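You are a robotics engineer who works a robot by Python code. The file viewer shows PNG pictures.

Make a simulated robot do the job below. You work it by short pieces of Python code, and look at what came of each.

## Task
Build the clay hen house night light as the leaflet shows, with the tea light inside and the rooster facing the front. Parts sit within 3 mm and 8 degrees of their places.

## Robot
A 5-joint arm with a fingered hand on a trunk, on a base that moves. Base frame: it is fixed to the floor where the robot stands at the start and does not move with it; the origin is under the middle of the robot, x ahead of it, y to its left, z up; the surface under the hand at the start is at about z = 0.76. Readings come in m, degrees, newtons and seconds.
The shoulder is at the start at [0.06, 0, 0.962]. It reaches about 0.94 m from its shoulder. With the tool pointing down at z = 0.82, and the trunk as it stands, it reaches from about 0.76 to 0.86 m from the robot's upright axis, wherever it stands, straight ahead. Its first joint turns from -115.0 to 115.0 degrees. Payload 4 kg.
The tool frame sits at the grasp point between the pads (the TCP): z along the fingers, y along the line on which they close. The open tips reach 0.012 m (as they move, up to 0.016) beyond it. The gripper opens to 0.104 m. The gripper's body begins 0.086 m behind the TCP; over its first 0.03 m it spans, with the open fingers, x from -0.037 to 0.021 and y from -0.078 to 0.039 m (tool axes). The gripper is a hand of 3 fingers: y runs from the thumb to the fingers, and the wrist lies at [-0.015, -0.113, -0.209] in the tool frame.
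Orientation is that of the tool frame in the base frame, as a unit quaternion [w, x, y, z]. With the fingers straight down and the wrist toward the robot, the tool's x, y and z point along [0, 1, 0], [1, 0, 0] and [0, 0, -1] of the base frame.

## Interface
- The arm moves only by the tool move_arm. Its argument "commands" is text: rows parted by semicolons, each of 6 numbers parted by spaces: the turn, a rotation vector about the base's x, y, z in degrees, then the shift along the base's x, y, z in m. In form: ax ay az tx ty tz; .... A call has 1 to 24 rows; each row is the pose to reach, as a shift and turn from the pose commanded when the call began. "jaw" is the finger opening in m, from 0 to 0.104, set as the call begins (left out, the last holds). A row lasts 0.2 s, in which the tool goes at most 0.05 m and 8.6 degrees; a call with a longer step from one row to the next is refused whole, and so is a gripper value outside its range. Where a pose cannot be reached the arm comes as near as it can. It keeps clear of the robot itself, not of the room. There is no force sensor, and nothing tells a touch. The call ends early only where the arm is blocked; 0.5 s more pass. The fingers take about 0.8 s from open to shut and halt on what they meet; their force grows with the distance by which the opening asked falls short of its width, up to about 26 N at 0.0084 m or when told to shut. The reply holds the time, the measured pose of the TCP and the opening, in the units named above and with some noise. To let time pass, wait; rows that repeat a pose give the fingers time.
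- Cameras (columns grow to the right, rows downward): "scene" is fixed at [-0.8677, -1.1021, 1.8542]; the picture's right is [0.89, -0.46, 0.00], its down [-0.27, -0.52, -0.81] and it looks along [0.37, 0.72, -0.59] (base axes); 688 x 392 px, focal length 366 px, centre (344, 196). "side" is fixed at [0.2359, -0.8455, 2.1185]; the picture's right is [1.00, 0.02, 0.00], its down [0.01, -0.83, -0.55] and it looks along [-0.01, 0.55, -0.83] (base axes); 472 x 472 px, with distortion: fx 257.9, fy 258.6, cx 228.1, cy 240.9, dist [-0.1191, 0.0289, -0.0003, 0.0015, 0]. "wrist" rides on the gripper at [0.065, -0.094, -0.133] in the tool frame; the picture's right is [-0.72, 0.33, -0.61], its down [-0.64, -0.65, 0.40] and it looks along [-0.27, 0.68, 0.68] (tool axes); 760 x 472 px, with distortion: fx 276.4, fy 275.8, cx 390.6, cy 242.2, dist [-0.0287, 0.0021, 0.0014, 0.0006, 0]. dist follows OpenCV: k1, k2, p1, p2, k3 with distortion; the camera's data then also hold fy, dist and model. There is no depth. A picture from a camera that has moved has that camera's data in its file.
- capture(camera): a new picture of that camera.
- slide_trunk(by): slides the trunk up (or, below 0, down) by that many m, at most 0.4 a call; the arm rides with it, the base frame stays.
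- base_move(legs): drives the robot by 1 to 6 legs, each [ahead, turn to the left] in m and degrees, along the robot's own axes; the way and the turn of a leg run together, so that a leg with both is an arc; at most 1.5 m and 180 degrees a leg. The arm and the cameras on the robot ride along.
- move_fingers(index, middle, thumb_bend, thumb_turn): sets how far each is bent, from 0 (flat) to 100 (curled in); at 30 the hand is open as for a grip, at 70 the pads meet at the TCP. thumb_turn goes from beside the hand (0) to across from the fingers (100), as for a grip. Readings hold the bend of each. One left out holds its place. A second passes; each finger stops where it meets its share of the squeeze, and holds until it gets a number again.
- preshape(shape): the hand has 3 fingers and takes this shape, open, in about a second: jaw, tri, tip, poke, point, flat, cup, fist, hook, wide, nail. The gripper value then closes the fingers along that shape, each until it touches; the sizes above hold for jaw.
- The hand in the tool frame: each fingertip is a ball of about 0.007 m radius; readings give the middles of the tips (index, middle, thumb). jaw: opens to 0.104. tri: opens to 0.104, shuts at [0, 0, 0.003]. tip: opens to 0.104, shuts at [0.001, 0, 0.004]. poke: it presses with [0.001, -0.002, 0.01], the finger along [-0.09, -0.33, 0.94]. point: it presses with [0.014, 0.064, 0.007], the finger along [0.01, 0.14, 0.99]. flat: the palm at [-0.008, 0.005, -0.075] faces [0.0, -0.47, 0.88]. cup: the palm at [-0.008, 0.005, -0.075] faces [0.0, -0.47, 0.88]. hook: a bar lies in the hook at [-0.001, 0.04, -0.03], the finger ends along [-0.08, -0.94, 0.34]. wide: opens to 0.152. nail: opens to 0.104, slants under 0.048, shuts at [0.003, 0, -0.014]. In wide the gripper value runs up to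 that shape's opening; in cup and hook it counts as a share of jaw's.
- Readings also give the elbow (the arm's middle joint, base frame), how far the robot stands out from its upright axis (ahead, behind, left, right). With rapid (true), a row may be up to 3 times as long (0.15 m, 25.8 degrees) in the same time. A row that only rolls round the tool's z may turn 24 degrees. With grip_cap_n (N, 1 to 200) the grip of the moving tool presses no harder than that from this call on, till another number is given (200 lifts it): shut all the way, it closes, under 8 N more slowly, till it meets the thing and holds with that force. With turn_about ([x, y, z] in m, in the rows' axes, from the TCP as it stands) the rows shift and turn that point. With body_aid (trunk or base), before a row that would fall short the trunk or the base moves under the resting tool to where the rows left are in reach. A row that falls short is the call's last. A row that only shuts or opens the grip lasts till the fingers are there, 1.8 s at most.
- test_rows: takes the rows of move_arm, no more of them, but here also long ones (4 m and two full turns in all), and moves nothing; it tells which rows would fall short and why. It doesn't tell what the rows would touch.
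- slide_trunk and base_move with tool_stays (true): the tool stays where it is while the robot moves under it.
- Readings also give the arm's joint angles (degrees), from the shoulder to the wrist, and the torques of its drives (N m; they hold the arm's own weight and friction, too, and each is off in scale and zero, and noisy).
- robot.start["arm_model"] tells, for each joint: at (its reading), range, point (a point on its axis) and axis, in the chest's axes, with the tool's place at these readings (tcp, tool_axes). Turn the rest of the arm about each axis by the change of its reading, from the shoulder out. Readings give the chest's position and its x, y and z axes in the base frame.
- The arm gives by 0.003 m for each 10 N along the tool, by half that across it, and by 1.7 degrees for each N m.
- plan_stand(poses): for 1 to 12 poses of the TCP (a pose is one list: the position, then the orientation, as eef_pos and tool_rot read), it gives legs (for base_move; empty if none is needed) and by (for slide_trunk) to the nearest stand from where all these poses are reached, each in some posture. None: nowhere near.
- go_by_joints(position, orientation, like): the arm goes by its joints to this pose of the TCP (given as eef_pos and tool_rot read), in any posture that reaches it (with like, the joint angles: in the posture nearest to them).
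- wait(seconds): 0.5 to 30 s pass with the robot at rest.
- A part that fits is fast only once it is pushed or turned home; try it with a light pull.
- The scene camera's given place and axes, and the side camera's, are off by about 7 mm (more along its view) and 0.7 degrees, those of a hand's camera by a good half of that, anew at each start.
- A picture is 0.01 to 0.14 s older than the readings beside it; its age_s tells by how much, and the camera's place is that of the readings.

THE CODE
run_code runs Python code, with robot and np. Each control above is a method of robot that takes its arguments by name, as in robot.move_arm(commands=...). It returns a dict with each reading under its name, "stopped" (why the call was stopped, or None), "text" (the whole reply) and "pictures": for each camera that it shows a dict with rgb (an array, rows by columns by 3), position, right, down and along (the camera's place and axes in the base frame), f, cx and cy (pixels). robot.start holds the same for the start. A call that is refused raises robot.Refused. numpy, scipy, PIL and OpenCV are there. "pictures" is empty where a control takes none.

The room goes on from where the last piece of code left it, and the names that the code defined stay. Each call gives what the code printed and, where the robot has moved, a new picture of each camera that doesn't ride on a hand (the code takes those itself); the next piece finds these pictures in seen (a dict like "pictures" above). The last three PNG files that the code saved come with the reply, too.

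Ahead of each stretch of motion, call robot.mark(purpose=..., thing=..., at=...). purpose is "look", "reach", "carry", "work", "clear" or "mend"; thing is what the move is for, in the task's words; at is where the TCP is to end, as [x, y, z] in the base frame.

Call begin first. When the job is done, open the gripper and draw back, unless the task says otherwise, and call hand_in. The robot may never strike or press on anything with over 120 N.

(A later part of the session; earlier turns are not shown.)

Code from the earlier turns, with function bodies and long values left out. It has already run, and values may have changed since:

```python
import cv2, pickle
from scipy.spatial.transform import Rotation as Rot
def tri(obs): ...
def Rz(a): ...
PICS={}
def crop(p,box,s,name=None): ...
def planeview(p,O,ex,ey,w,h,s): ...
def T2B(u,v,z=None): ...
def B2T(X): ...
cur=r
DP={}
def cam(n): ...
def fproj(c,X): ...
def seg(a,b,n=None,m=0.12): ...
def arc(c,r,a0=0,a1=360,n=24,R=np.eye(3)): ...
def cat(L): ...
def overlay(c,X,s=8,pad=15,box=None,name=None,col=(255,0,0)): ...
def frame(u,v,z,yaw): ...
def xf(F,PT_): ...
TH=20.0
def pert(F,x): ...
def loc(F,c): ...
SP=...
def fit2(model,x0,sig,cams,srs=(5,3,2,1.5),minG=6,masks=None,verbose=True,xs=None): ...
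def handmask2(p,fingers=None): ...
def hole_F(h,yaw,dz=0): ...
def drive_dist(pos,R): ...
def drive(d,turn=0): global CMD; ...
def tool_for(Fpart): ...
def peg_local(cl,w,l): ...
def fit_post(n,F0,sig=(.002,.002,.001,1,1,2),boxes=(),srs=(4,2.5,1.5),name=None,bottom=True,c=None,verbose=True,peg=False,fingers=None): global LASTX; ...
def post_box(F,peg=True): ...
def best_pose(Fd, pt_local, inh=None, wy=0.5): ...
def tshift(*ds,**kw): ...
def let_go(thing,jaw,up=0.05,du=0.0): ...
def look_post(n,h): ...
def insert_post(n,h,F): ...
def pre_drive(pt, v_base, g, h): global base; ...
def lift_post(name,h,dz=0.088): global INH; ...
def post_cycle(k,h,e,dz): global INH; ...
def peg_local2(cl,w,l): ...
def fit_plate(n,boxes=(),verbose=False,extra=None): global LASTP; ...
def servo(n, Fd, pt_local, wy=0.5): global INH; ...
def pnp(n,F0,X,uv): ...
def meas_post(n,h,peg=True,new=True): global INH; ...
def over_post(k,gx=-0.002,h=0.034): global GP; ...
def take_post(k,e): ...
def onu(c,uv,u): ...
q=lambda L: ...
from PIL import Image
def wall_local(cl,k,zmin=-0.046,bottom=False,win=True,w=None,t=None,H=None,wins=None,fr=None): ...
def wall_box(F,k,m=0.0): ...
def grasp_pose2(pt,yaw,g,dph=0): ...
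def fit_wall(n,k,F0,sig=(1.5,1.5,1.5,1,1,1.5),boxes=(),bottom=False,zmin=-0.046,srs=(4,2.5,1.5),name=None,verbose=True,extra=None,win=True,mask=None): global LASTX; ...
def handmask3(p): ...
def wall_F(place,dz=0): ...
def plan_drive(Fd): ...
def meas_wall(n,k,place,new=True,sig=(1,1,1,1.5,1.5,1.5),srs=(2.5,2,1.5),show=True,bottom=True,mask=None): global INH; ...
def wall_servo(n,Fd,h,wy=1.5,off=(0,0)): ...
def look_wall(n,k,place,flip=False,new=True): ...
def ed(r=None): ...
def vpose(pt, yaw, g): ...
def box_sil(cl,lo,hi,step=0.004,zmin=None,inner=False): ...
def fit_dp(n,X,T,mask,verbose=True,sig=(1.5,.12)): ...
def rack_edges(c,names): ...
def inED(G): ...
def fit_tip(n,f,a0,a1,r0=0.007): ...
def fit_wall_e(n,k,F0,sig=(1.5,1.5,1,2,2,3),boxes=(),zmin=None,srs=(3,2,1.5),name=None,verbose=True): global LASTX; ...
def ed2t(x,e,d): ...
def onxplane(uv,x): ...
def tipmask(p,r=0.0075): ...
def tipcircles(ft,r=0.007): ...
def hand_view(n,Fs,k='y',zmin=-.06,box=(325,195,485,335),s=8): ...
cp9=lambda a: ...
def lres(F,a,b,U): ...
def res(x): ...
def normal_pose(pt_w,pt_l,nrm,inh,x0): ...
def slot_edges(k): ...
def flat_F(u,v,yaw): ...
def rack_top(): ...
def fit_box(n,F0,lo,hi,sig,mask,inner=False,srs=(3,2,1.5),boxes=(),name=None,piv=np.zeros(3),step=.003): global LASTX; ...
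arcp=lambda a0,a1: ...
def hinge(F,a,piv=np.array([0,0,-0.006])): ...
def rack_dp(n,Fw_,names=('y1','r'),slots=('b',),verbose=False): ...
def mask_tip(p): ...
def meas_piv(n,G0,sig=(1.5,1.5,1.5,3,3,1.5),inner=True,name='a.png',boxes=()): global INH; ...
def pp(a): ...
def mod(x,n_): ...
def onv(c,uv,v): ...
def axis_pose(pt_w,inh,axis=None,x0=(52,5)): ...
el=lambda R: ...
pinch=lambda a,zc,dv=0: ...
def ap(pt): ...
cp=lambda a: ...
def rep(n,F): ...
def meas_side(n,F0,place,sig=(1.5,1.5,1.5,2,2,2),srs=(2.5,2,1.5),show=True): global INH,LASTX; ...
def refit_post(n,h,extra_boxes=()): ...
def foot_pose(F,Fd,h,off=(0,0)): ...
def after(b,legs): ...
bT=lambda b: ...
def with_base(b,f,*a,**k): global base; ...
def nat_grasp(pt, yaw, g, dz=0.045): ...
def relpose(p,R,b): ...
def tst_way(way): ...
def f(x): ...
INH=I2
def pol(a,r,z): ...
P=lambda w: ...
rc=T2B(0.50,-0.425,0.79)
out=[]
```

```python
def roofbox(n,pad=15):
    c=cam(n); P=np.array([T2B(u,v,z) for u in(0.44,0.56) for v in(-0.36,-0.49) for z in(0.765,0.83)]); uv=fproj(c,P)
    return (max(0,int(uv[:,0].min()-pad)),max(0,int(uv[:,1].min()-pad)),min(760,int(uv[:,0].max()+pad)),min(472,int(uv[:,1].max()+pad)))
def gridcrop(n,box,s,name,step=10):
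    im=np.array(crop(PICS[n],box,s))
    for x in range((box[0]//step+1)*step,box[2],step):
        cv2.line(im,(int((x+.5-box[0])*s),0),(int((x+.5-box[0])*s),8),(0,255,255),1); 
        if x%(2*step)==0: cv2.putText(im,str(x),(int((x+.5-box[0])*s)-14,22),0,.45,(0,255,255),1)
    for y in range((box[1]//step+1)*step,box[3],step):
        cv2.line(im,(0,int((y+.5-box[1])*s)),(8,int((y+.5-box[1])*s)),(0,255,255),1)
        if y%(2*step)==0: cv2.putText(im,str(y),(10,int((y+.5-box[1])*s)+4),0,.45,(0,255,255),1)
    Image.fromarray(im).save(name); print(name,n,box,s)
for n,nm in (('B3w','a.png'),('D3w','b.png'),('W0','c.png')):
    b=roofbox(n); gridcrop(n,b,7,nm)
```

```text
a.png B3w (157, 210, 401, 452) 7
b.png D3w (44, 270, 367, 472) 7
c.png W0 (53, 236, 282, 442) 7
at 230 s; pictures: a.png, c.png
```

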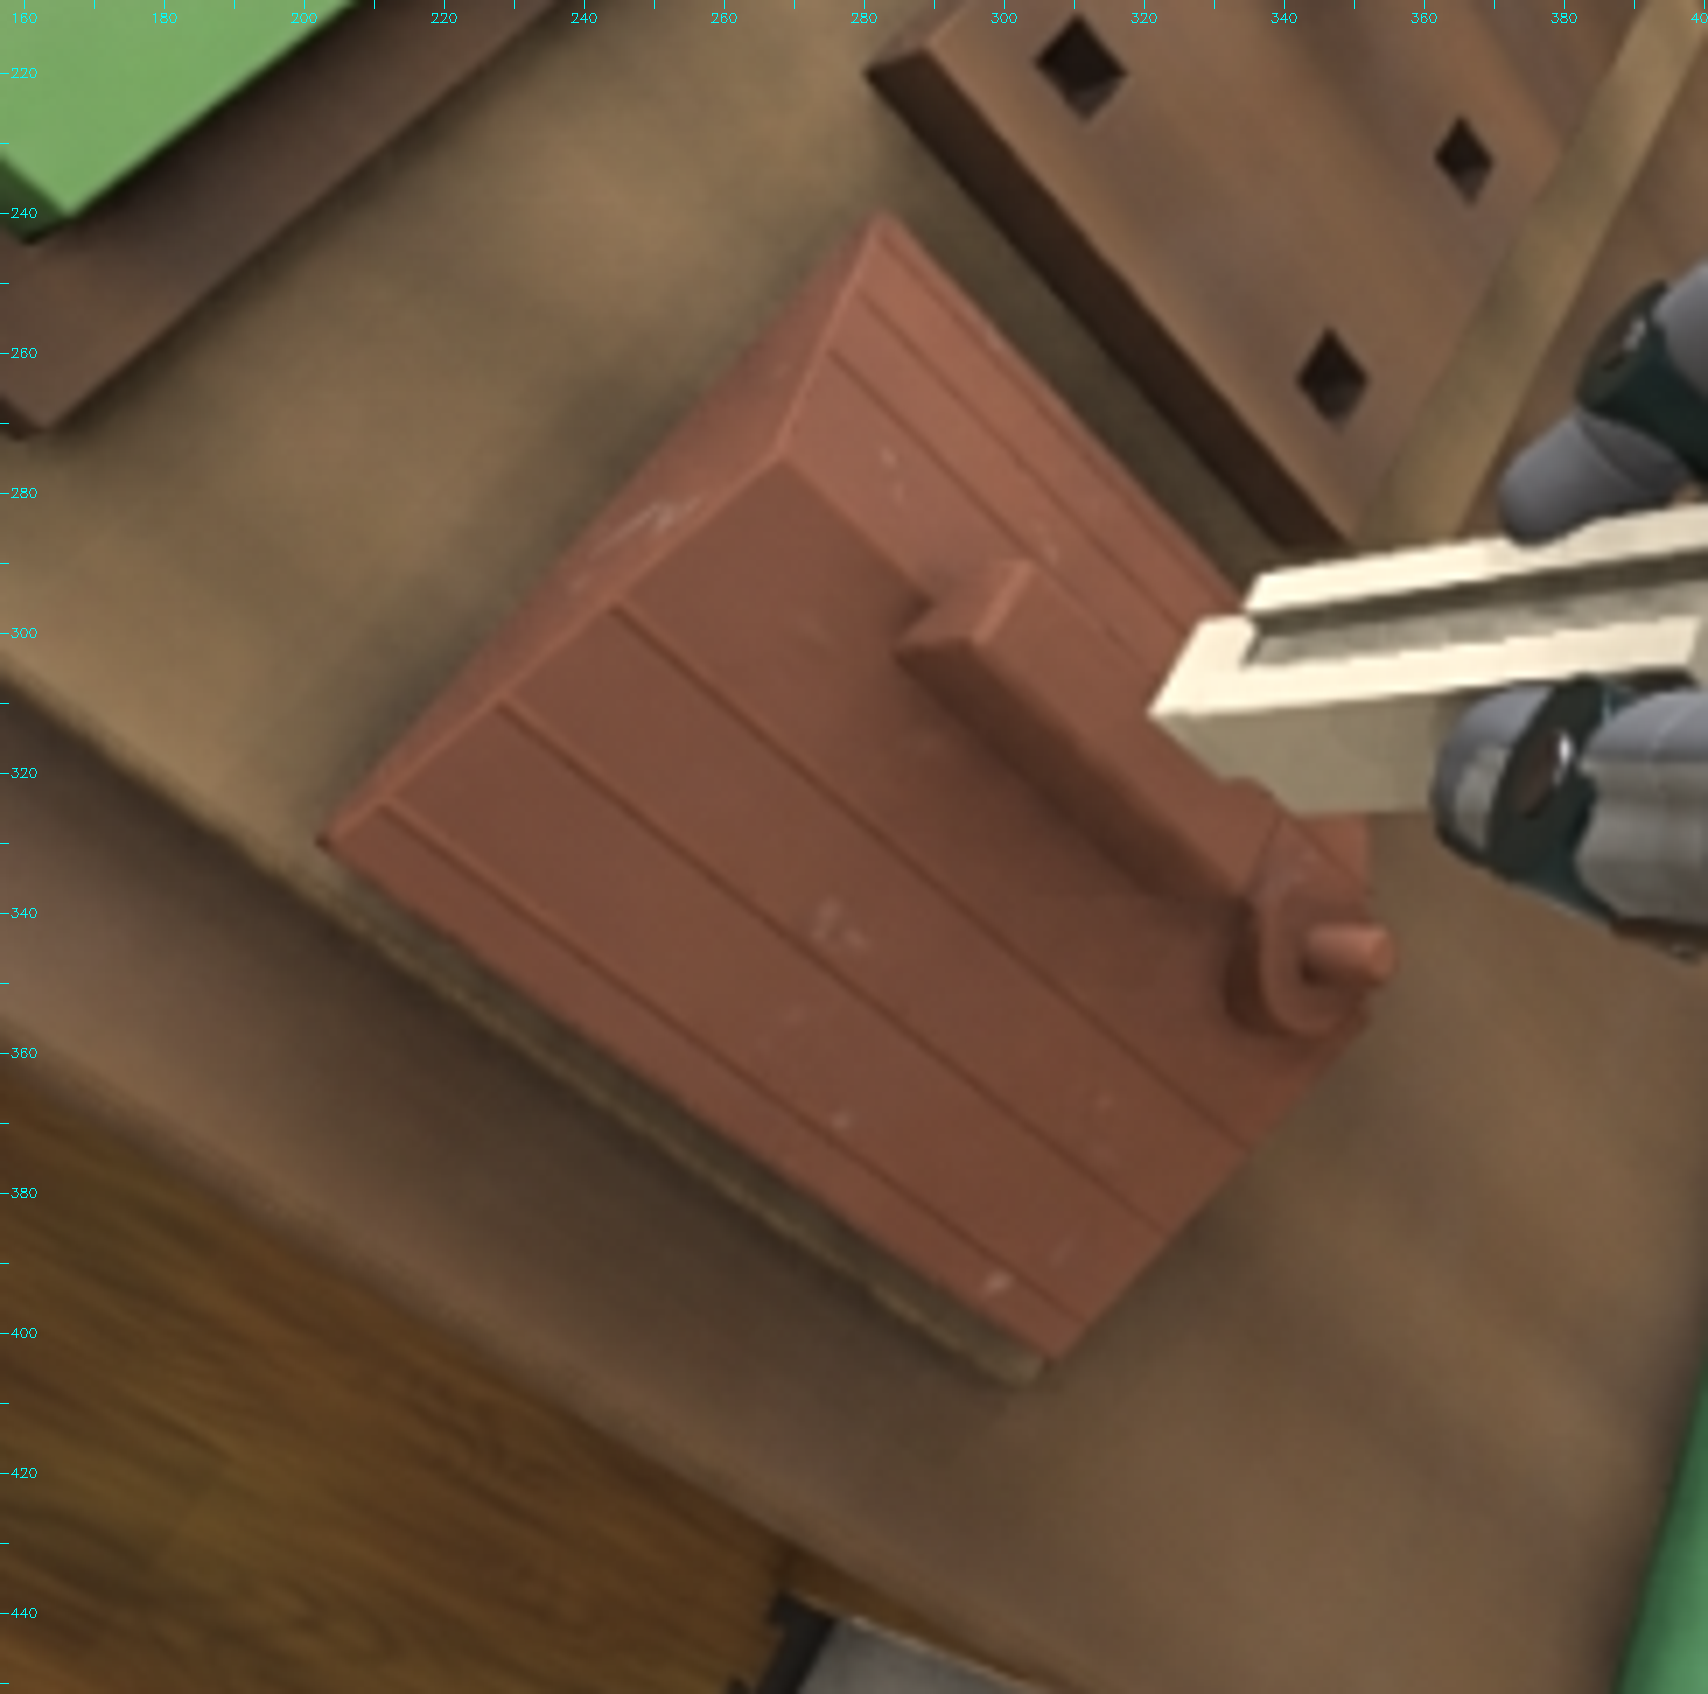

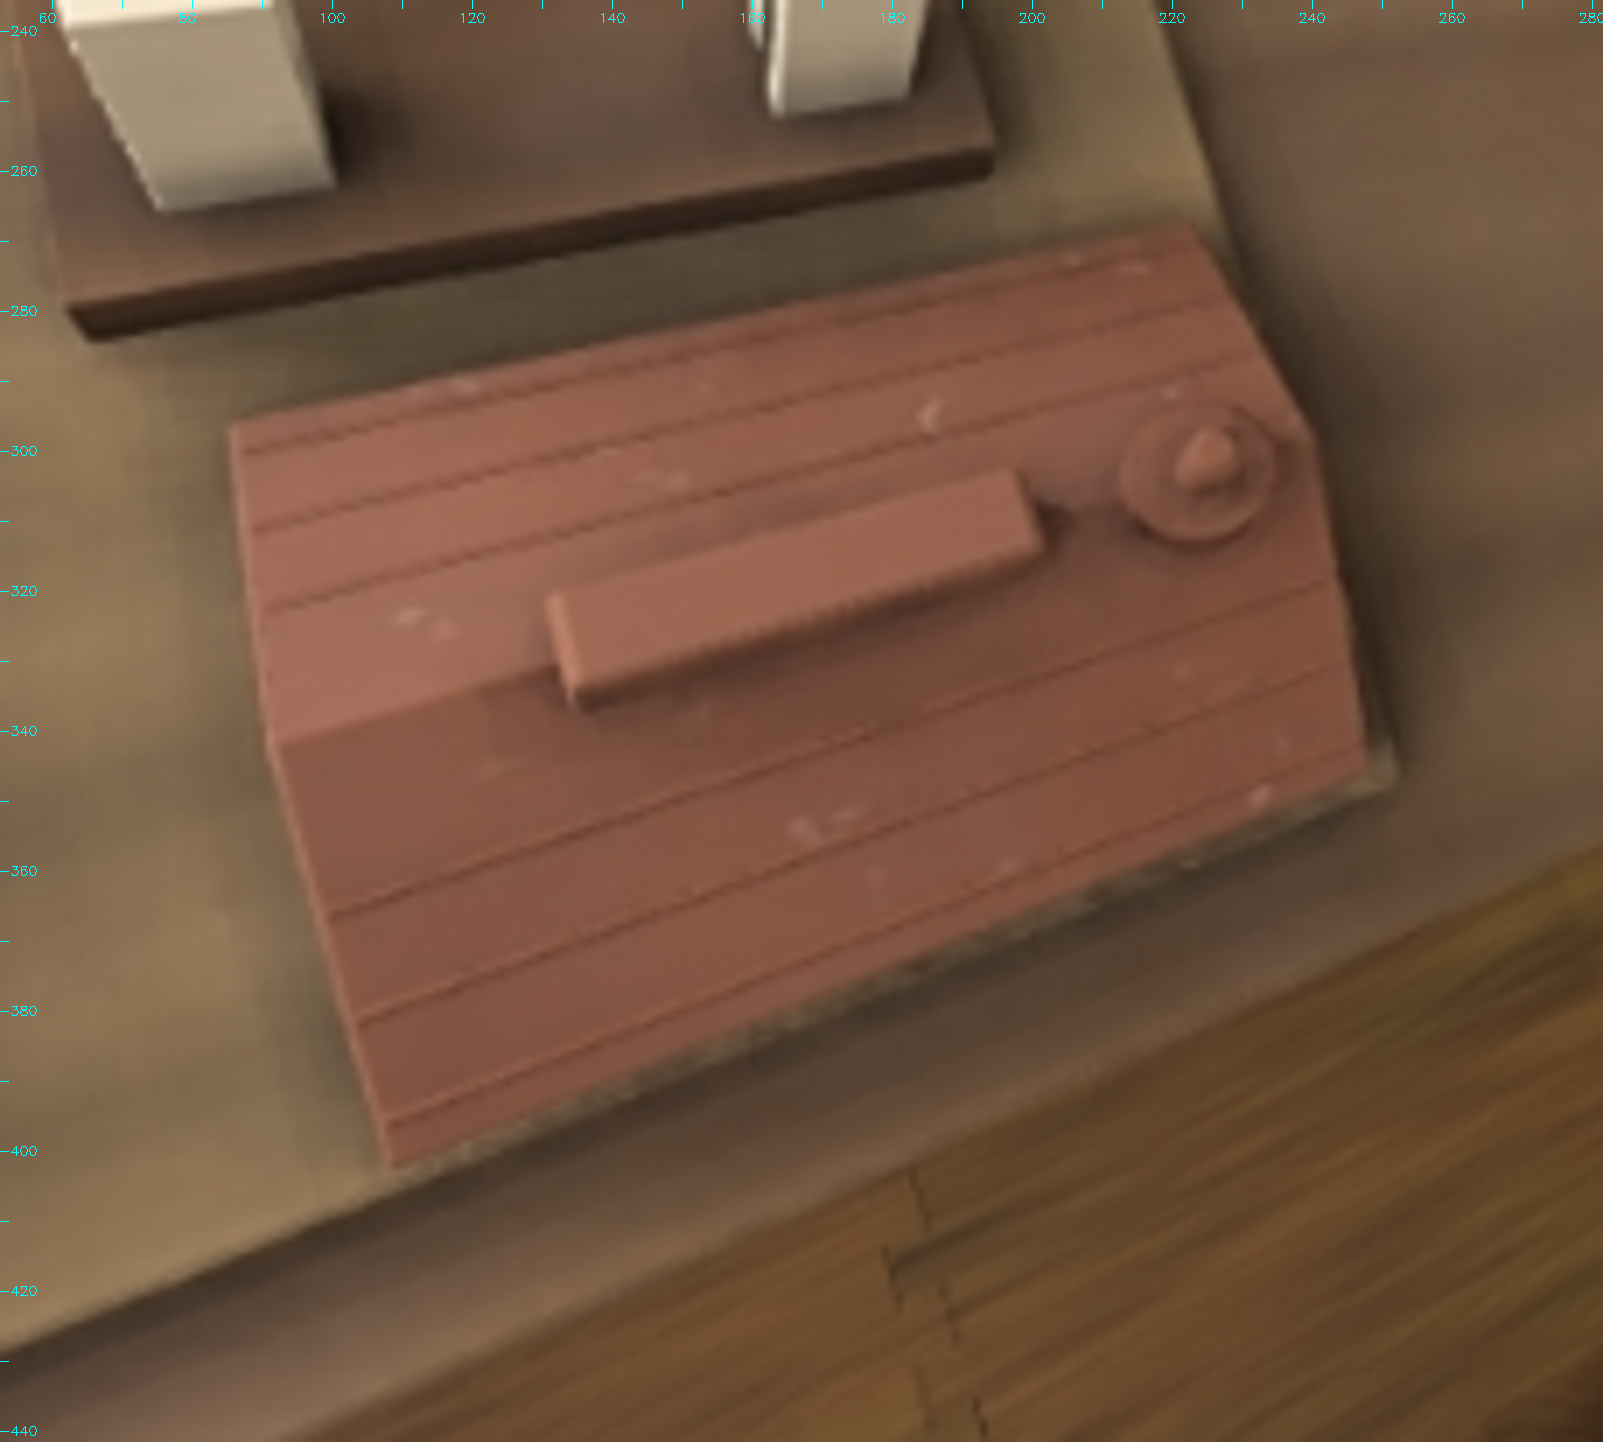

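```python
A={'fl':(85.4,296.6),'nl':(107.9,402.4),'nr':(247.9,344.4),'rl':(91.4,341.5),'hfl':(131.1,320.8),'hnl':(134.2,334.8),'peg':(225.8,299.5),'boss':(223.6,302.6)}
B={'fl':(282.5,239.8),'nl':(202.2,329.9),'nr':(307.2,403.8),'rl':(268.2,274.1),'hfl':(302.9,289.8),'hnl':(295.8,301.2),'peg':(352.9,345.2),'boss':(344.8,347.4)}
print(DP.get('W0'),DP.get('B3w'))
for k in A:
    X,e=tri([(cam('W0'),np.array([A[k]])),(cam('B3w'),np.array([B[k]]))]); print(k,B2T(X),e)
for n,nm in (('B4w','a.png'),('C3w','b.png'),('K5w','c.png')):
    b=roofbox(n,5); gridcrop(n,b,min(8,int(1400/(b[2]-b[0])),int(1200/(b[3]-b[1]))),nm)
```

```text
[ 0.5233  0.717   0.6169 -0.1318  0.0106  0.0046] None
fl [ 0.5596 -0.364   0.7797] [array([[-0.26, -0.15]]), array([[-0.05,  0.24]])]
nl [ 0.457  -0.3642  0.7785] [array([[-0.08, -0.08]]), array([[-0.06,  0.14]])]
nr [ 0.4586 -0.4883  0.7776] [array([[0.17, 0.24]]), array([[ 0.12, -0.41]])]
rl [ 0.5091 -0.3645  0.8094] [array([[-0.22, -0.15]]), array([[-0.06,  0.25]])]
hfl [ 0.5151 -0.3924  0.8206] [array([[-0.17, -0.12]]), array([[-0.05,  0.2 ]])]
hnl [ 0.502  -0.392   0.8228] [array([[-0.62, -0.49]]), array([[-0.2 ,  0.81]])]
peg [ 0.5103 -0.4696  0.8226] [array([[-0.26, -0.28]]), array([[-0.09,  0.44]])]
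boss [ 0.5086 -0.4691  0.8134] [array([[0.4 , 0.44]]), array([[ 0.16, -0.69]])]
a.png B4w (354, 326, 494, 472) 8
b.png C3w (249, 282, 430, 472) 6
c.png K5w (369, 145, 505, 283) 8
at 230 s; pictures: a.png, b.png, c.png
```

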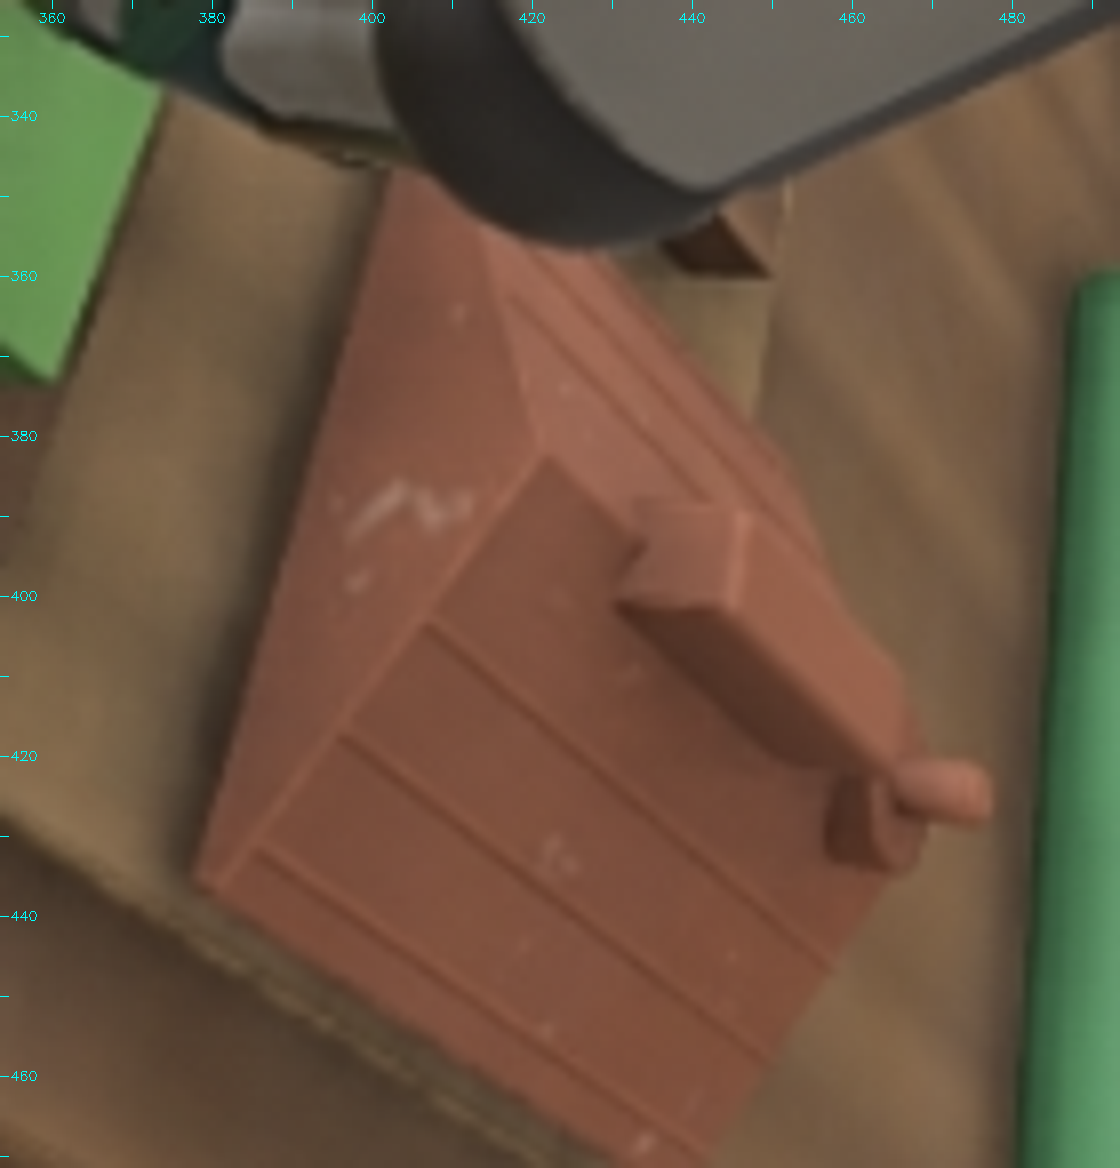

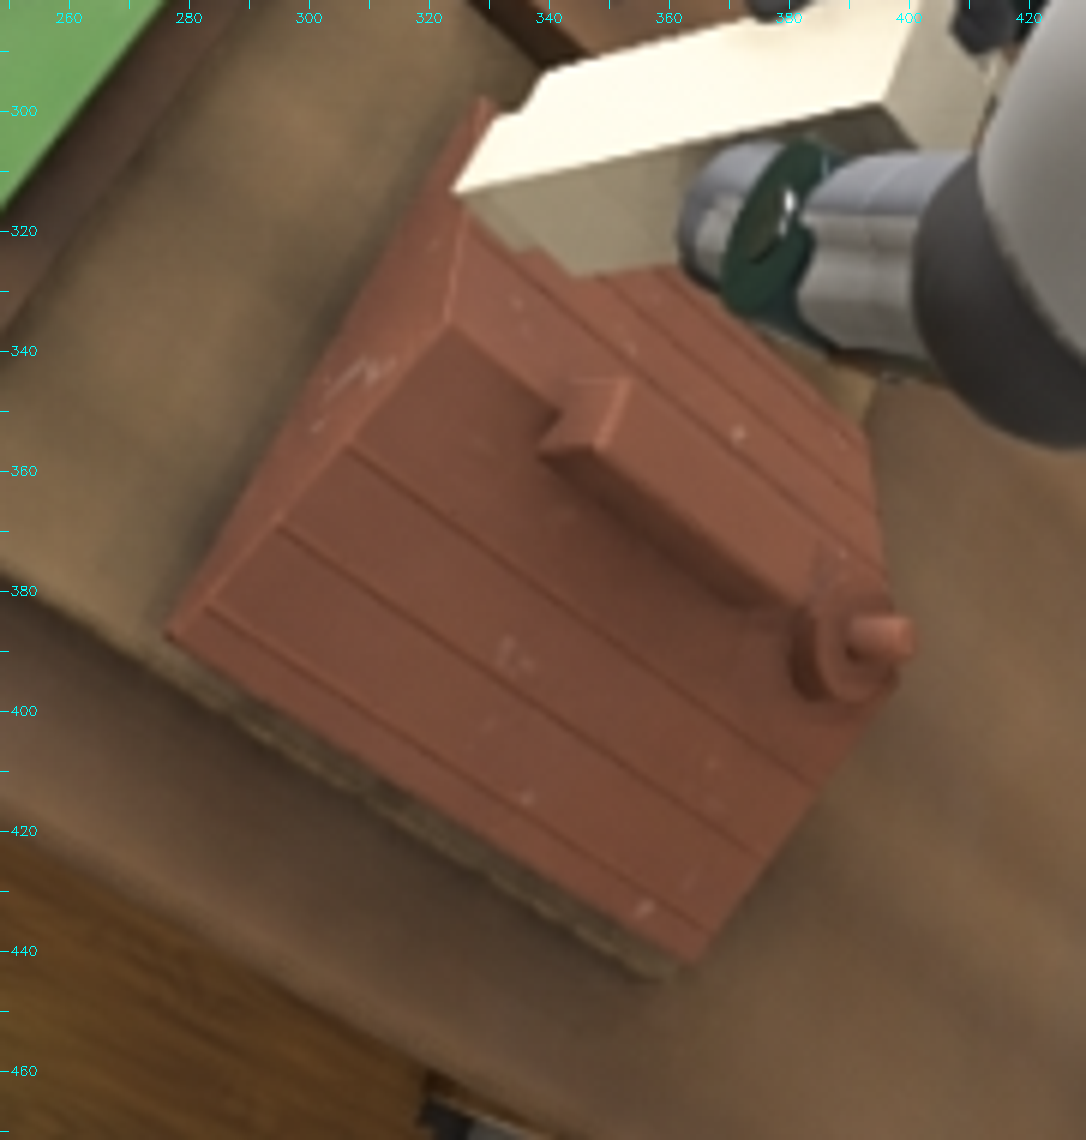

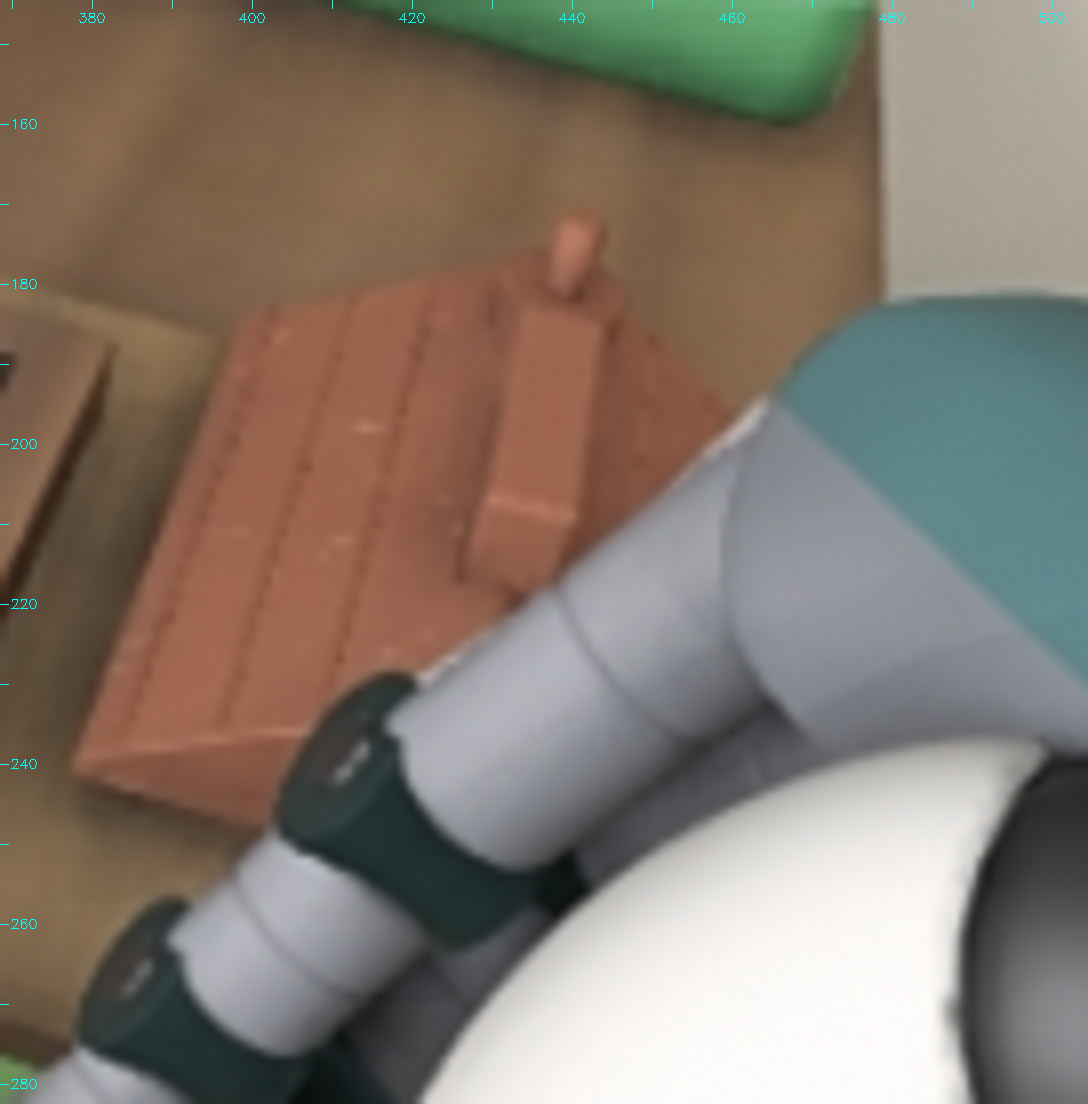

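```python
print(SP)
# roof parameters (m): a half depth, l half length, e eave edge, hr ridge, hw handle half width, h0,h1 handle ends, hz handle top, by boss y, br boss r, bz boss top, pr peg r, pz peg top
RK=['a','l','e','hr','hw','h0','h1','hz','by','br','bz','pr','pz']
RP=dict(a=.052,l=.062,e=.002,hr=.033,hw=.006,h0=.034,h1=-.025,hz=.044,by=-.0435,br=.010,bz=.036,pr=.0036,pz=.046)
def roof_planes(P):
    s=(P['hr']-P['e'])/P['a']
    return [(np.array([s,0,1.]),P['hr']),(np.array([-s,0,1.]),P['hr']),(np.array([0,1.,0]),P['l']),(np.array([0,-1.,0]),P['l']),(np.array([0,0,-1.]),0.),(np.array([1.,0,0]),P['a']),(np.array([-1.,0,0]),P['a'])]
def hid_convex(cl,X,planes,eps=2e-4):
    d=X-cl; tn=np.zeros(len(X)); tf=np.full(len(X),1.0); ok=np.ones(len(X),bool)
    for nrm,o in planes:
        o=o-eps*np.linalg.norm(nrm); den=d@nrm; num=o-cl@nrm; t=num/np.where(np.abs(den)<1e-12,1e-12,den)
        tn=np.where(den<0,np.maximum(tn,t),tn); tf=np.where(den>0,np.minimum(tf,t),tf)
    return tn<tf-1e-6
def boxpl(lo,hi): return [(np.eye(3)[i],hi[i]) for i in range(3)]+[(-np.eye(3)[i],-lo[i]) for i in range(3)]
def cylpl(c,r,z0,z1,n=16): return [(np.array([np.cos(t),np.sin(t),0]),r+c[0]*np.cos(t)+c[1]*np.sin(t)) for t in np.linspace(0,2*np.pi,n,endpoint=False)]+[(np.array([0,0,1.]),z1),(np.array([0,0,-1.]),-z0)]
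def roof_solids(P): return [roof_planes(P),boxpl((-P['hw'],P['h1'],.02),(P['hw'],P['h0'],P['hz'])),cylpl((0,P['by']),P['br'],.02,P['bz']),cylpl((0,P['by']),P['pr'],.02,P['pz'])]
def roof_edges(cl,P,peg=True):
    a,l,e,hr,hw=P['a'],P['l'],P['e'],P['hr'],P['hw']; L=[]; zs=lambda x:hr-(hr-e)*abs(x)/a
    for sx in(1,-1):
        z=0 if sx*cl[0]>a else e
        L.append(seg((sx*a,-l,z),(sx*a,l,z),22,.04))
        for sy in(1,-1): L.append(seg((sx*a,sy*l,e),(0,sy*l,hr),10,.08))
        L.append(seg((sx*hw,P['h0'],P['hz']),(sx*hw,P['h1'],P['hz']),10,.08))
        if sx*cl[0]>hw: L.append(seg((sx*hw,P['h0'],zs(hw)),(sx*hw,P['h1'],zs(hw)),8,.08))
    for sy in(1,-1):
        if sy*cl[1]>l+.03: L.append(seg((-a,sy*l,0),(a,sy*l,0),16,.08))
    L.append(seg((0,l,hr),(0,P['h0'],hr),6,.1))
    for y in(P['h0'],P['h1']): L.append(seg((-hw,y,P['hz']),(hw,y,P['hz']),3,.25))
    if cl[1]>P['h0']+.02:
        for sx in(1,-1): L.append(seg((sx*hw,P['h0'],P['hz']),(sx*hw,P['h0'],zs(hw)),3,.25))
    if peg:
        L.append(arc((0,P['by'],P['bz']),P['br'],0,360,20))
        d=cl[:2]-[0,P['by']]; an=np.degrees(np.arctan2(d[1],d[0]))
        L.append(arc((0,P['by'],P['pz']),P['pr'],an+110,an+250,5))
        for s_ in(1,-1):
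            q_=np.array([np.cos(np.radians(an+s_*90)),np.sin(np.radians(an+s_*90)),0])*P['pr']+[0,P['by'],0]; L.append(seg(q_+[0,0,P['bz']],q_+[0,0,P['pz']],3,.25))
    return cat(L)
def roof_vis(cl,P,X):
    h=np.zeros(len(X),bool)
    for S_ in roof_solids(P): h|=hid_convex(cl,X,S_,4e-4)
    return ~h
RF0=frame(0.5087,-0.426,0.777,0.7)
views=['W0','B3w','D3w','C3w','A3w','B1w','B4w','K5w','K4w','B17w']
cams={n:cam(n) for n in views}; CL={n:loc(RF0,cams[n]) for n in views}; KEEP={n:roof_vis(CL[n],RP,roof_edges(CL[n],RP)[0]) for n in views}
def redmask(p):
    f=p['f32']; red=(f[...,0]>1.38*f[...,1])&(f[...,0]>1.6*f[...,2]); grey=(f[...,0]<1.25*f[...,2])|(f[...,1]>170)
    return cv2.dilate(grey.astype(np.uint8)*255,np.ones((7,7),np.uint8))
masks={n:redmask(PICS[n]) for n in views}
def rmodel(x,n):
    P={k:RP[k]+x[4+i]/1000 for i,k in enumerate(RK)}; F=pert(RF0,np.r_[x[:3]/1000,0,0,x[3]]); j=4+len(RK)+3*views.index(n)
    X,T=roof_edges(CL[n],P); X,T=xf(F,(X[KEEP[n]],T[KEEP[n]])); return X-x[j:j+3]/1000,T
x=fit2(rmodel,np.zeros(4+len(RK)+3*len(views)),[3,3,3,2]+[2]*len(RK)+[1.0]*(3*len(views)),cams,(3,2,1.5),3,masks,False)
RP2={k:RP[k]+x[4+i]/1000 for i,k in enumerate(RK)}; RF=pert(RF0,np.r_[x[:3]/1000,0,0,x[3]])
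print(B2T(RF[0]),0.7+x[3],{k:round(v*1000,2) for k,v in RP2.items()}); print(x[4+len(RK):].reshape(-1,3).round(1))
for n,nm in (('B3w','a.png'),('W0','b.png'),('B4w','c.png')): overlay(cams[n],rmodel(x,n)[0],name=nm,s=6,col=(0,255,255))
```

```text
{'plu': np.float64(0.539055386279056), 'plv': np.float64(-0.19347570931781083), 'plz': np.float64(0.7896185837477927), 'ply': np.float64(0.019677990584035143), 'ha': np.float64(0.036081556270892025), 'hb': np.float64(0.045992996789040216), 'hs': np.float64(0.006666670629703559), 'pw': np.float64(0.05479605968678266), 'pl': np.float64(0.06265143314982208), 'pr': np.float64(0.10669339180227139), 'rz': np.float64(0.785108702447755), 'pa': np.float64(0.008843333228960987), 'pg': np.float64(0.0038942164467328047), 'pdp': np.float64(0.00395562691532174), 'ph': np.float64(0.061448379063629814), 'ru': np.float64(0.585), 'rv': np.float64(-0.3517), 'eb': np.float64(0.3933710749657791), 'Au': np.float64(0.5994809389808731), 'Av': np.float64(-0.3707075107965009), 'Ay': np.float64(0.29573341612306814), 'Bu': np.float64(0.5995029166605985), 'Bv': np.float64(-0.44079335275540926), 'By': np.float64(0.17158894696065538), 'Cu': np.float64(0.6595254247779194), 'Cv': np.float64(-0.3707139896668639), 'Cy': np.float64(0.046117417266944606), 'Du': np.float64(0.6595807559181032), 'Dv': np.float64(-0.44070601316714847), 'Dy': np.float64(-0.07419690777777642)}
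[ 0.5091 -0.4255  0.7757] 0.3867957988272321 {'a': np.float64(51.3), 'l': np.float64(61.3), 'e': np.float64(4.14), 'hr': np.float64(33.74), 'hw': np.float64(6.63), 'h0': np.float64(34.3), 'h1': np.float64(-25.05), 'hz': np.float64(46.78), 'by': np.float64(-43.18), 'br': np.float64(10.65), 'bz': np.float64(37.32), 'pr': np.float64(3.13), 'pz': np.float64(48.32)}
[[ 0.7  0.2 -1.6]
 [-0.1 -0.2 -0.2]
 [-0.5 -1.3  0.6]
 [ 0.3  0.6 -0.1]
 [-0.7  0.1 -1.4]
 [-1.3 -0.6 -1. ]
 [-0.3  0.9  0.7]
 [ 1.1 -0.   1.5]
 [ 0.7 -0.3  1.1]
 [ 0.2  0.6  0.6]]
a.png (191, 226, 370, 415) 6
b.png (70, 252, 262, 414) 6
c.png (365, 322, 491, 472) 6
at 230 s; pictures: a.png, b.png, c.png
```

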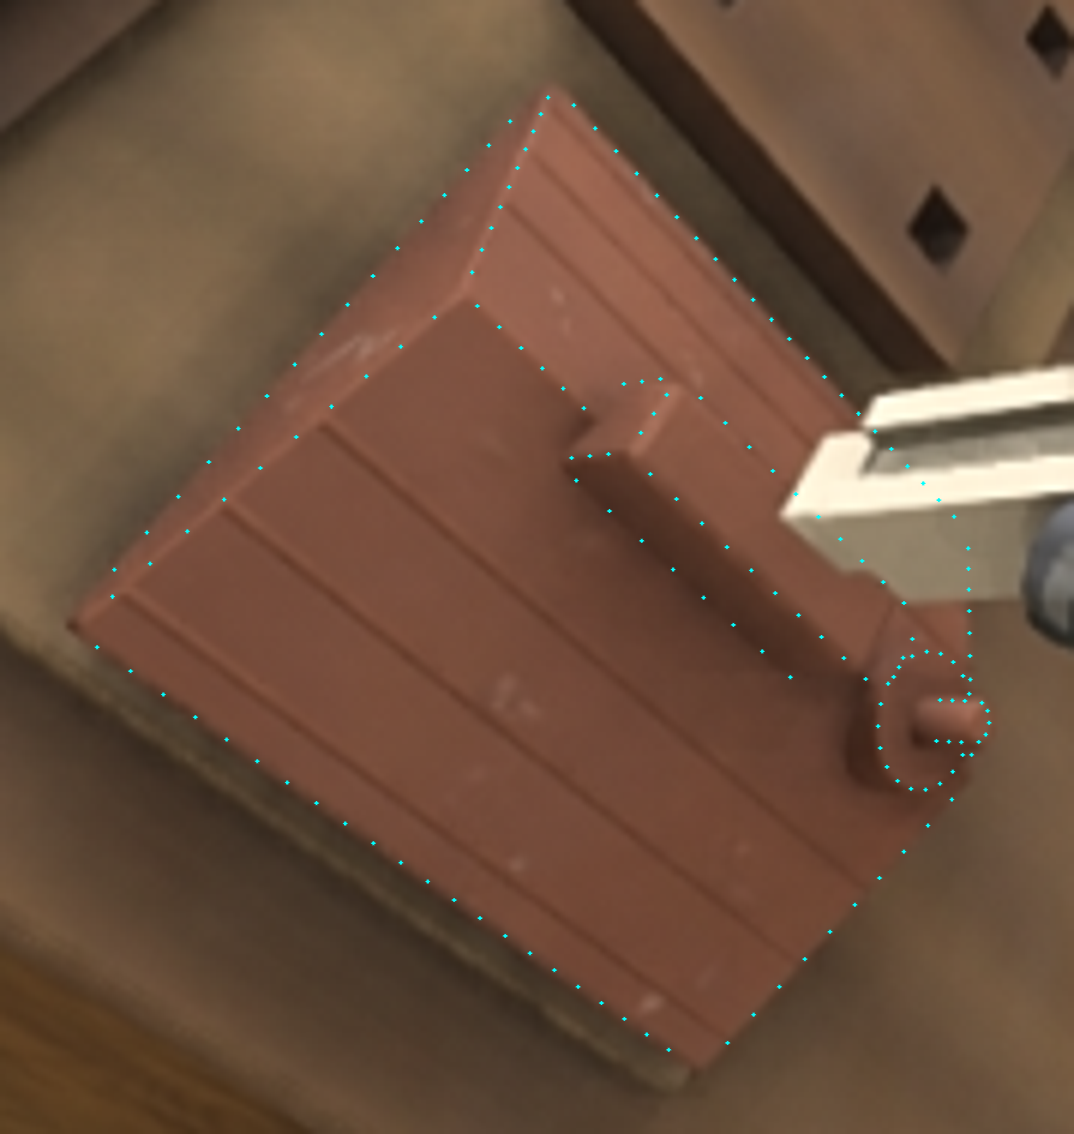

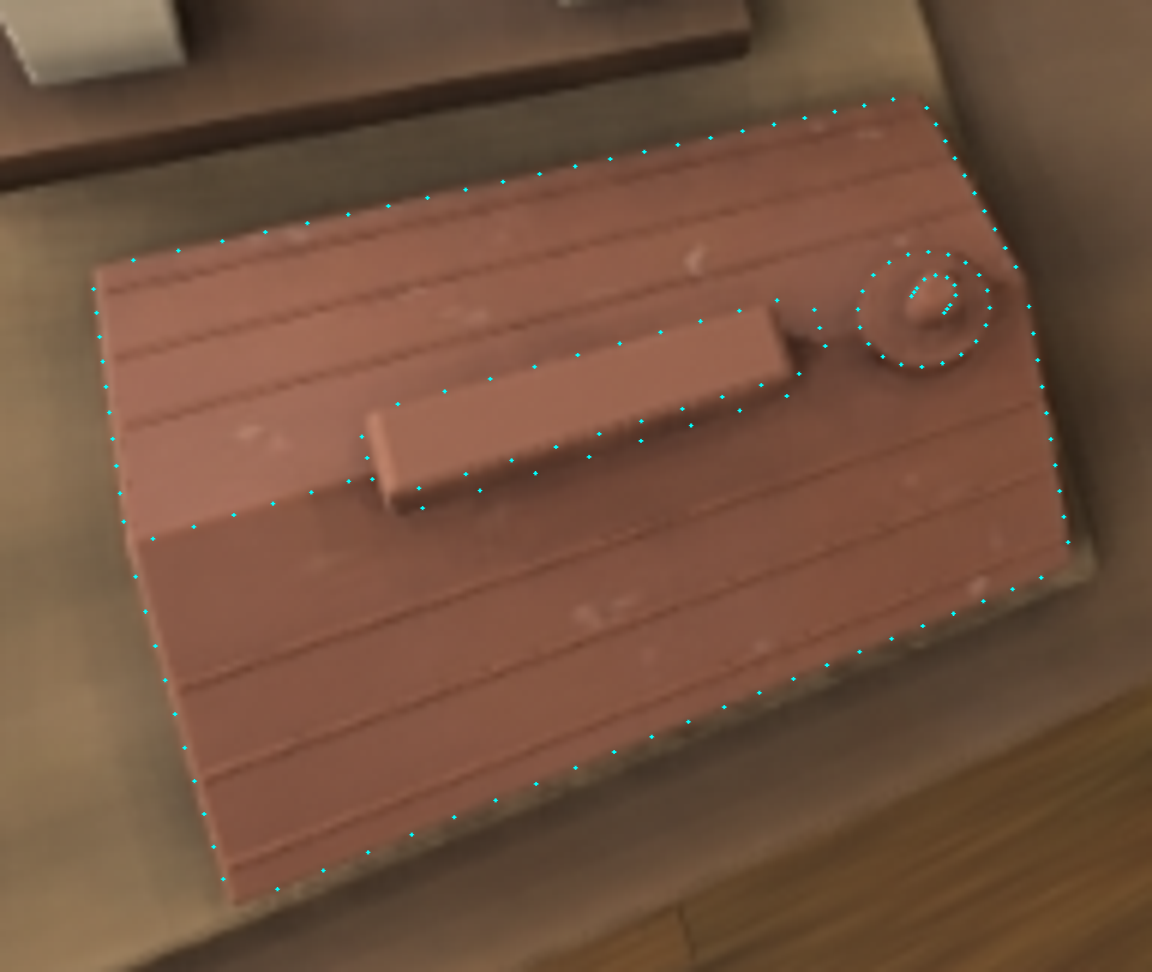

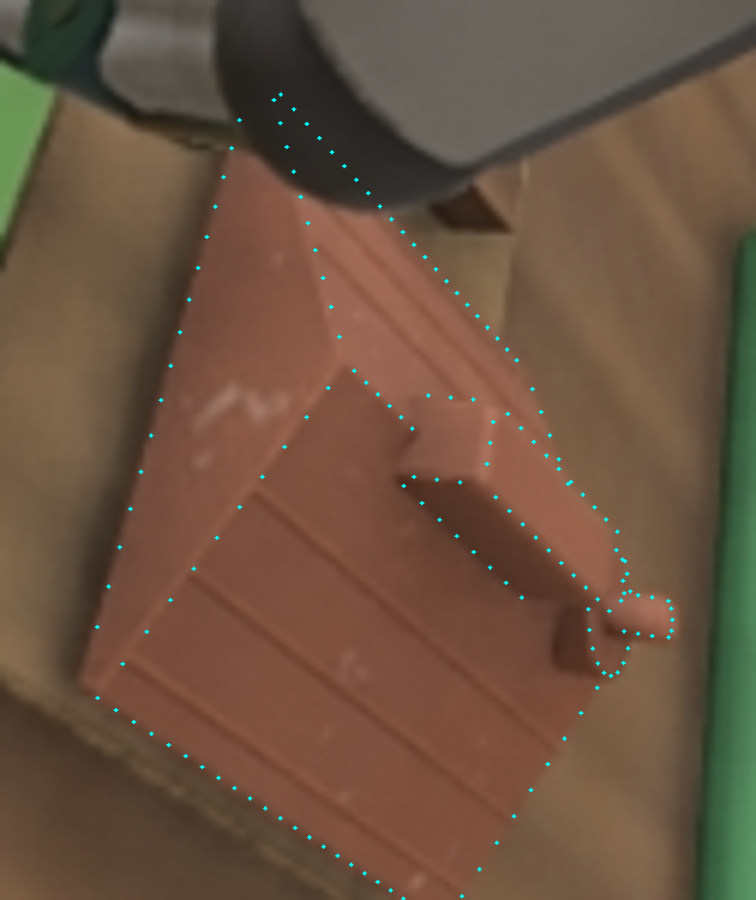

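```python
RP=dict(RP2); RP['h1']=-0.019; RF0=RF
CL={n:loc(RF0,cams[n]) for n in views}; KEEP={n:roof_vis(CL[n],RP,roof_edges(CL[n],RP)[0]) for n in views}
x=fit2(rmodel,np.zeros(4+len(RK)+3*len(views)),[3,3,3,2]+[2]*len(RK)+[1.0]*(3*len(views)),cams,(3,2,1.5),3,masks,False)
RP2={k:RP[k]+x[4+i]/1000 for i,k in enumerate(RK)}; RF=pert(RF0,np.r_[x[:3]/1000,0,0,x[3]])
print(B2T(RF[0]),Rot.from_matrix(Rz(-TH)@RF[1]).as_rotvec(degrees=True),{k:round(float(v*1000),2) for k,v in RP2.items()})
rc=T2B(0.73,-0.41,0.805); out=[]
for n,p in PICS.items():
    if p['rgb'].shape[1]!=760 or 'reading' not in p: continue
    c=cam(n); d=(rc-c['position'])@c['along']
    if d<0.03: continue
    uv=fproj(c,rc[None])[0]
    if 10<uv[0]<750 and 10<uv[1]<462 and handmask3(p)[int(uv[1]),int(uv[0])]==0:
        dv=B2T(c['position']-rc); out.append((round(float(d),3),n,uv.round(),'dist',round(float(np.linalg.norm(dv)),3),'az',round(float(np.degrees(np.arctan2(dv[1],dv[0])))),'el',round(float(np.degrees(np.arcsin(dv[2]/np.linalg.norm(dv)))))))
for o in sorted(out,key=lambda o:o[0])[:45]: print(o)
```

```text
[ 0.509  -0.4256  0.7754] [0.     0.     0.4292] {'a': 51.3, 'l': 61.36, 'e': 4.25, 'hr': 33.91, 'hw': 6.59, 'h0': 34.32, 'h1': -18.55, 'hz': 46.76, 'by': -43.14, 'br': 10.73, 'bz': 37.53, 'pr': 3.1, 'pz': 48.55}
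(0.228, 'D2w', array([369., 213.]), 'dist', 0.23, 'az', 156, 'el', 38)
(0.248, 'D1w', array([344., 224.]), 'dist', 0.252, 'az', 156, 'el', 44)
(0.258, 'C2w', array([417., 271.]), 'dist', 0.261, 'az', 141, 'el', 35)
(0.267, 'B2w', array([394., 175.]), 'dist', 0.275, 'az', 160, 'el', 29)
(0.277, 'C1w', array([389., 279.]), 'dist', 0.279, 'az', 141, 'el', 41)
(0.286, 'P1', array([422.,  87.]), 'dist', 0.331, 'az', 144, 'el', 56)
(0.286, 'B1w', array([368., 185.]), 'dist', 0.293, 'az', 160, 'el', 35)
(0.287, 'P0', array([418.,  87.]), 'dist', 0.332, 'az', 145, 'el', 56)
(0.299, 'A2w', array([432., 230.]), 'dist', 0.302, 'az', 149, 'el', 29)
(0.306, 'W0', array([113., 140.]), 'dist', 0.457, 'az', 177, 'el', 50)
(0.318, 'L1', array([400., 383.]), 'dist', 0.357, 'az', 103, 'el', 64)
(0.319, 'A1w', array([407., 239.]), 'dist', 0.32, 'az', 149, 'el', 34)
(0.333, 'G8w', array([658., 113.]), 'dist', 0.498, 'az', 101, 'el', 26)
(0.335, 'K5w', array([257., 160.]), 'dist', 0.386, 'az', 126, 'el', 30)
(0.35, 'D3w', array([356., 211.]), 'dist', 0.355, 'az', 158, 'el', 40)
(0.371, 'K4w', array([263., 194.]), 'dist', 0.414, 'az', 126, 'el', 36)
(0.375, 'A3w', array([380., 243.]), 'dist', 0.376, 'az', 150, 'el', 40)
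(0.375, 'K6w', array([263., 189.]), 'dist', 0.42, 'az', 126, 'el', 35)
(0.378, 'H0w', array([575., 413.]), 'dist', 0.515, 'az', 113, 'el', 23)
(0.38, 'K3w', array([264., 203.]), 'dist', 0.422, 'az', 126, 'el', 37)
(0.384, 'K2w', array([267., 207.]), 'dist', 0.424, 'az', 126, 'el', 37)
(0.396, 'B3w', array([384., 183.]), 'dist', 0.406, 'az', 159, 'el', 32)
(0.41, 'D4w', array([411., 279.]), 'dist', 0.415, 'az', 137, 'el', 34)
(0.411, 'E5w', array([490., 342.]), 'dist', 0.462, 'az', 132, 'el', 32)
(0.421, 'B19w', array([447., 186.]), 'dist', 0.438, 'az', 135, 'el', 20)
(0.427, 'B18w', array([442., 189.]), 'dist', 0.442, 'az', 135, 'el', 21)
(0.429, 'B17w', array([440., 191.]), 'dist', 0.444, 'az', 135, 'el', 22)
(0.437, 'C3w', array([409., 227.]), 'dist', 0.438, 'az', 152, 'el', 33)
(0.454, 'B20w', array([420., 203.]), 'dist', 0.462, 'az', 135, 'el', 27)
(0.456, 'E4w', array([567., 406.]), 'dist', 0.61, 'az', 119, 'el', 24)
at 230 s; pictures: none, as the robot has not moved
```

```python
def faceview(n,ctr,w=0.07,h=0.07,s=7000,label=True,X=None):
    c=cam(n); d=ctr-np.array(c['position']); d/=np.linalg.norm(d); ex=np.cross(d,[0,0,1.]); ex/=np.linalg.norm(ex); ey=np.cross(d,ex)
    O=ctr-ex*w/2-ey*h/2; im=planeview(c,O,ex,ey,w,h,s).copy()
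    if X is not None:
        o=np.array(c['position']); q_=o+(X-o)*(((ctr-o)@d)/((X-o)@d))[:,None]
        for a,b in np.c_[(q_-O)@ex,(q_-O)@ey]*s: cv2.circle(im,(int(a*8),int(b*8)),10,(0,255,255),-1,cv2.LINE_AA,3)
    if label: cv2.putText(im,n,(5,18),0,.6,(255,255,0),1)
    return im
rc=T2B(0.73,-0.41,0.805)
ims=[faceview(n,rc) for n in ('D2w','C2w','B2w','P0','W0','L1','G8w','K5w','B19w')]
Image.fromarray(np.vstack([np.hstack(ims[i*3:i*3+3]) for i in range(3)])).save('a.png')
```

```text
at 230 s; pictures: a.png
```

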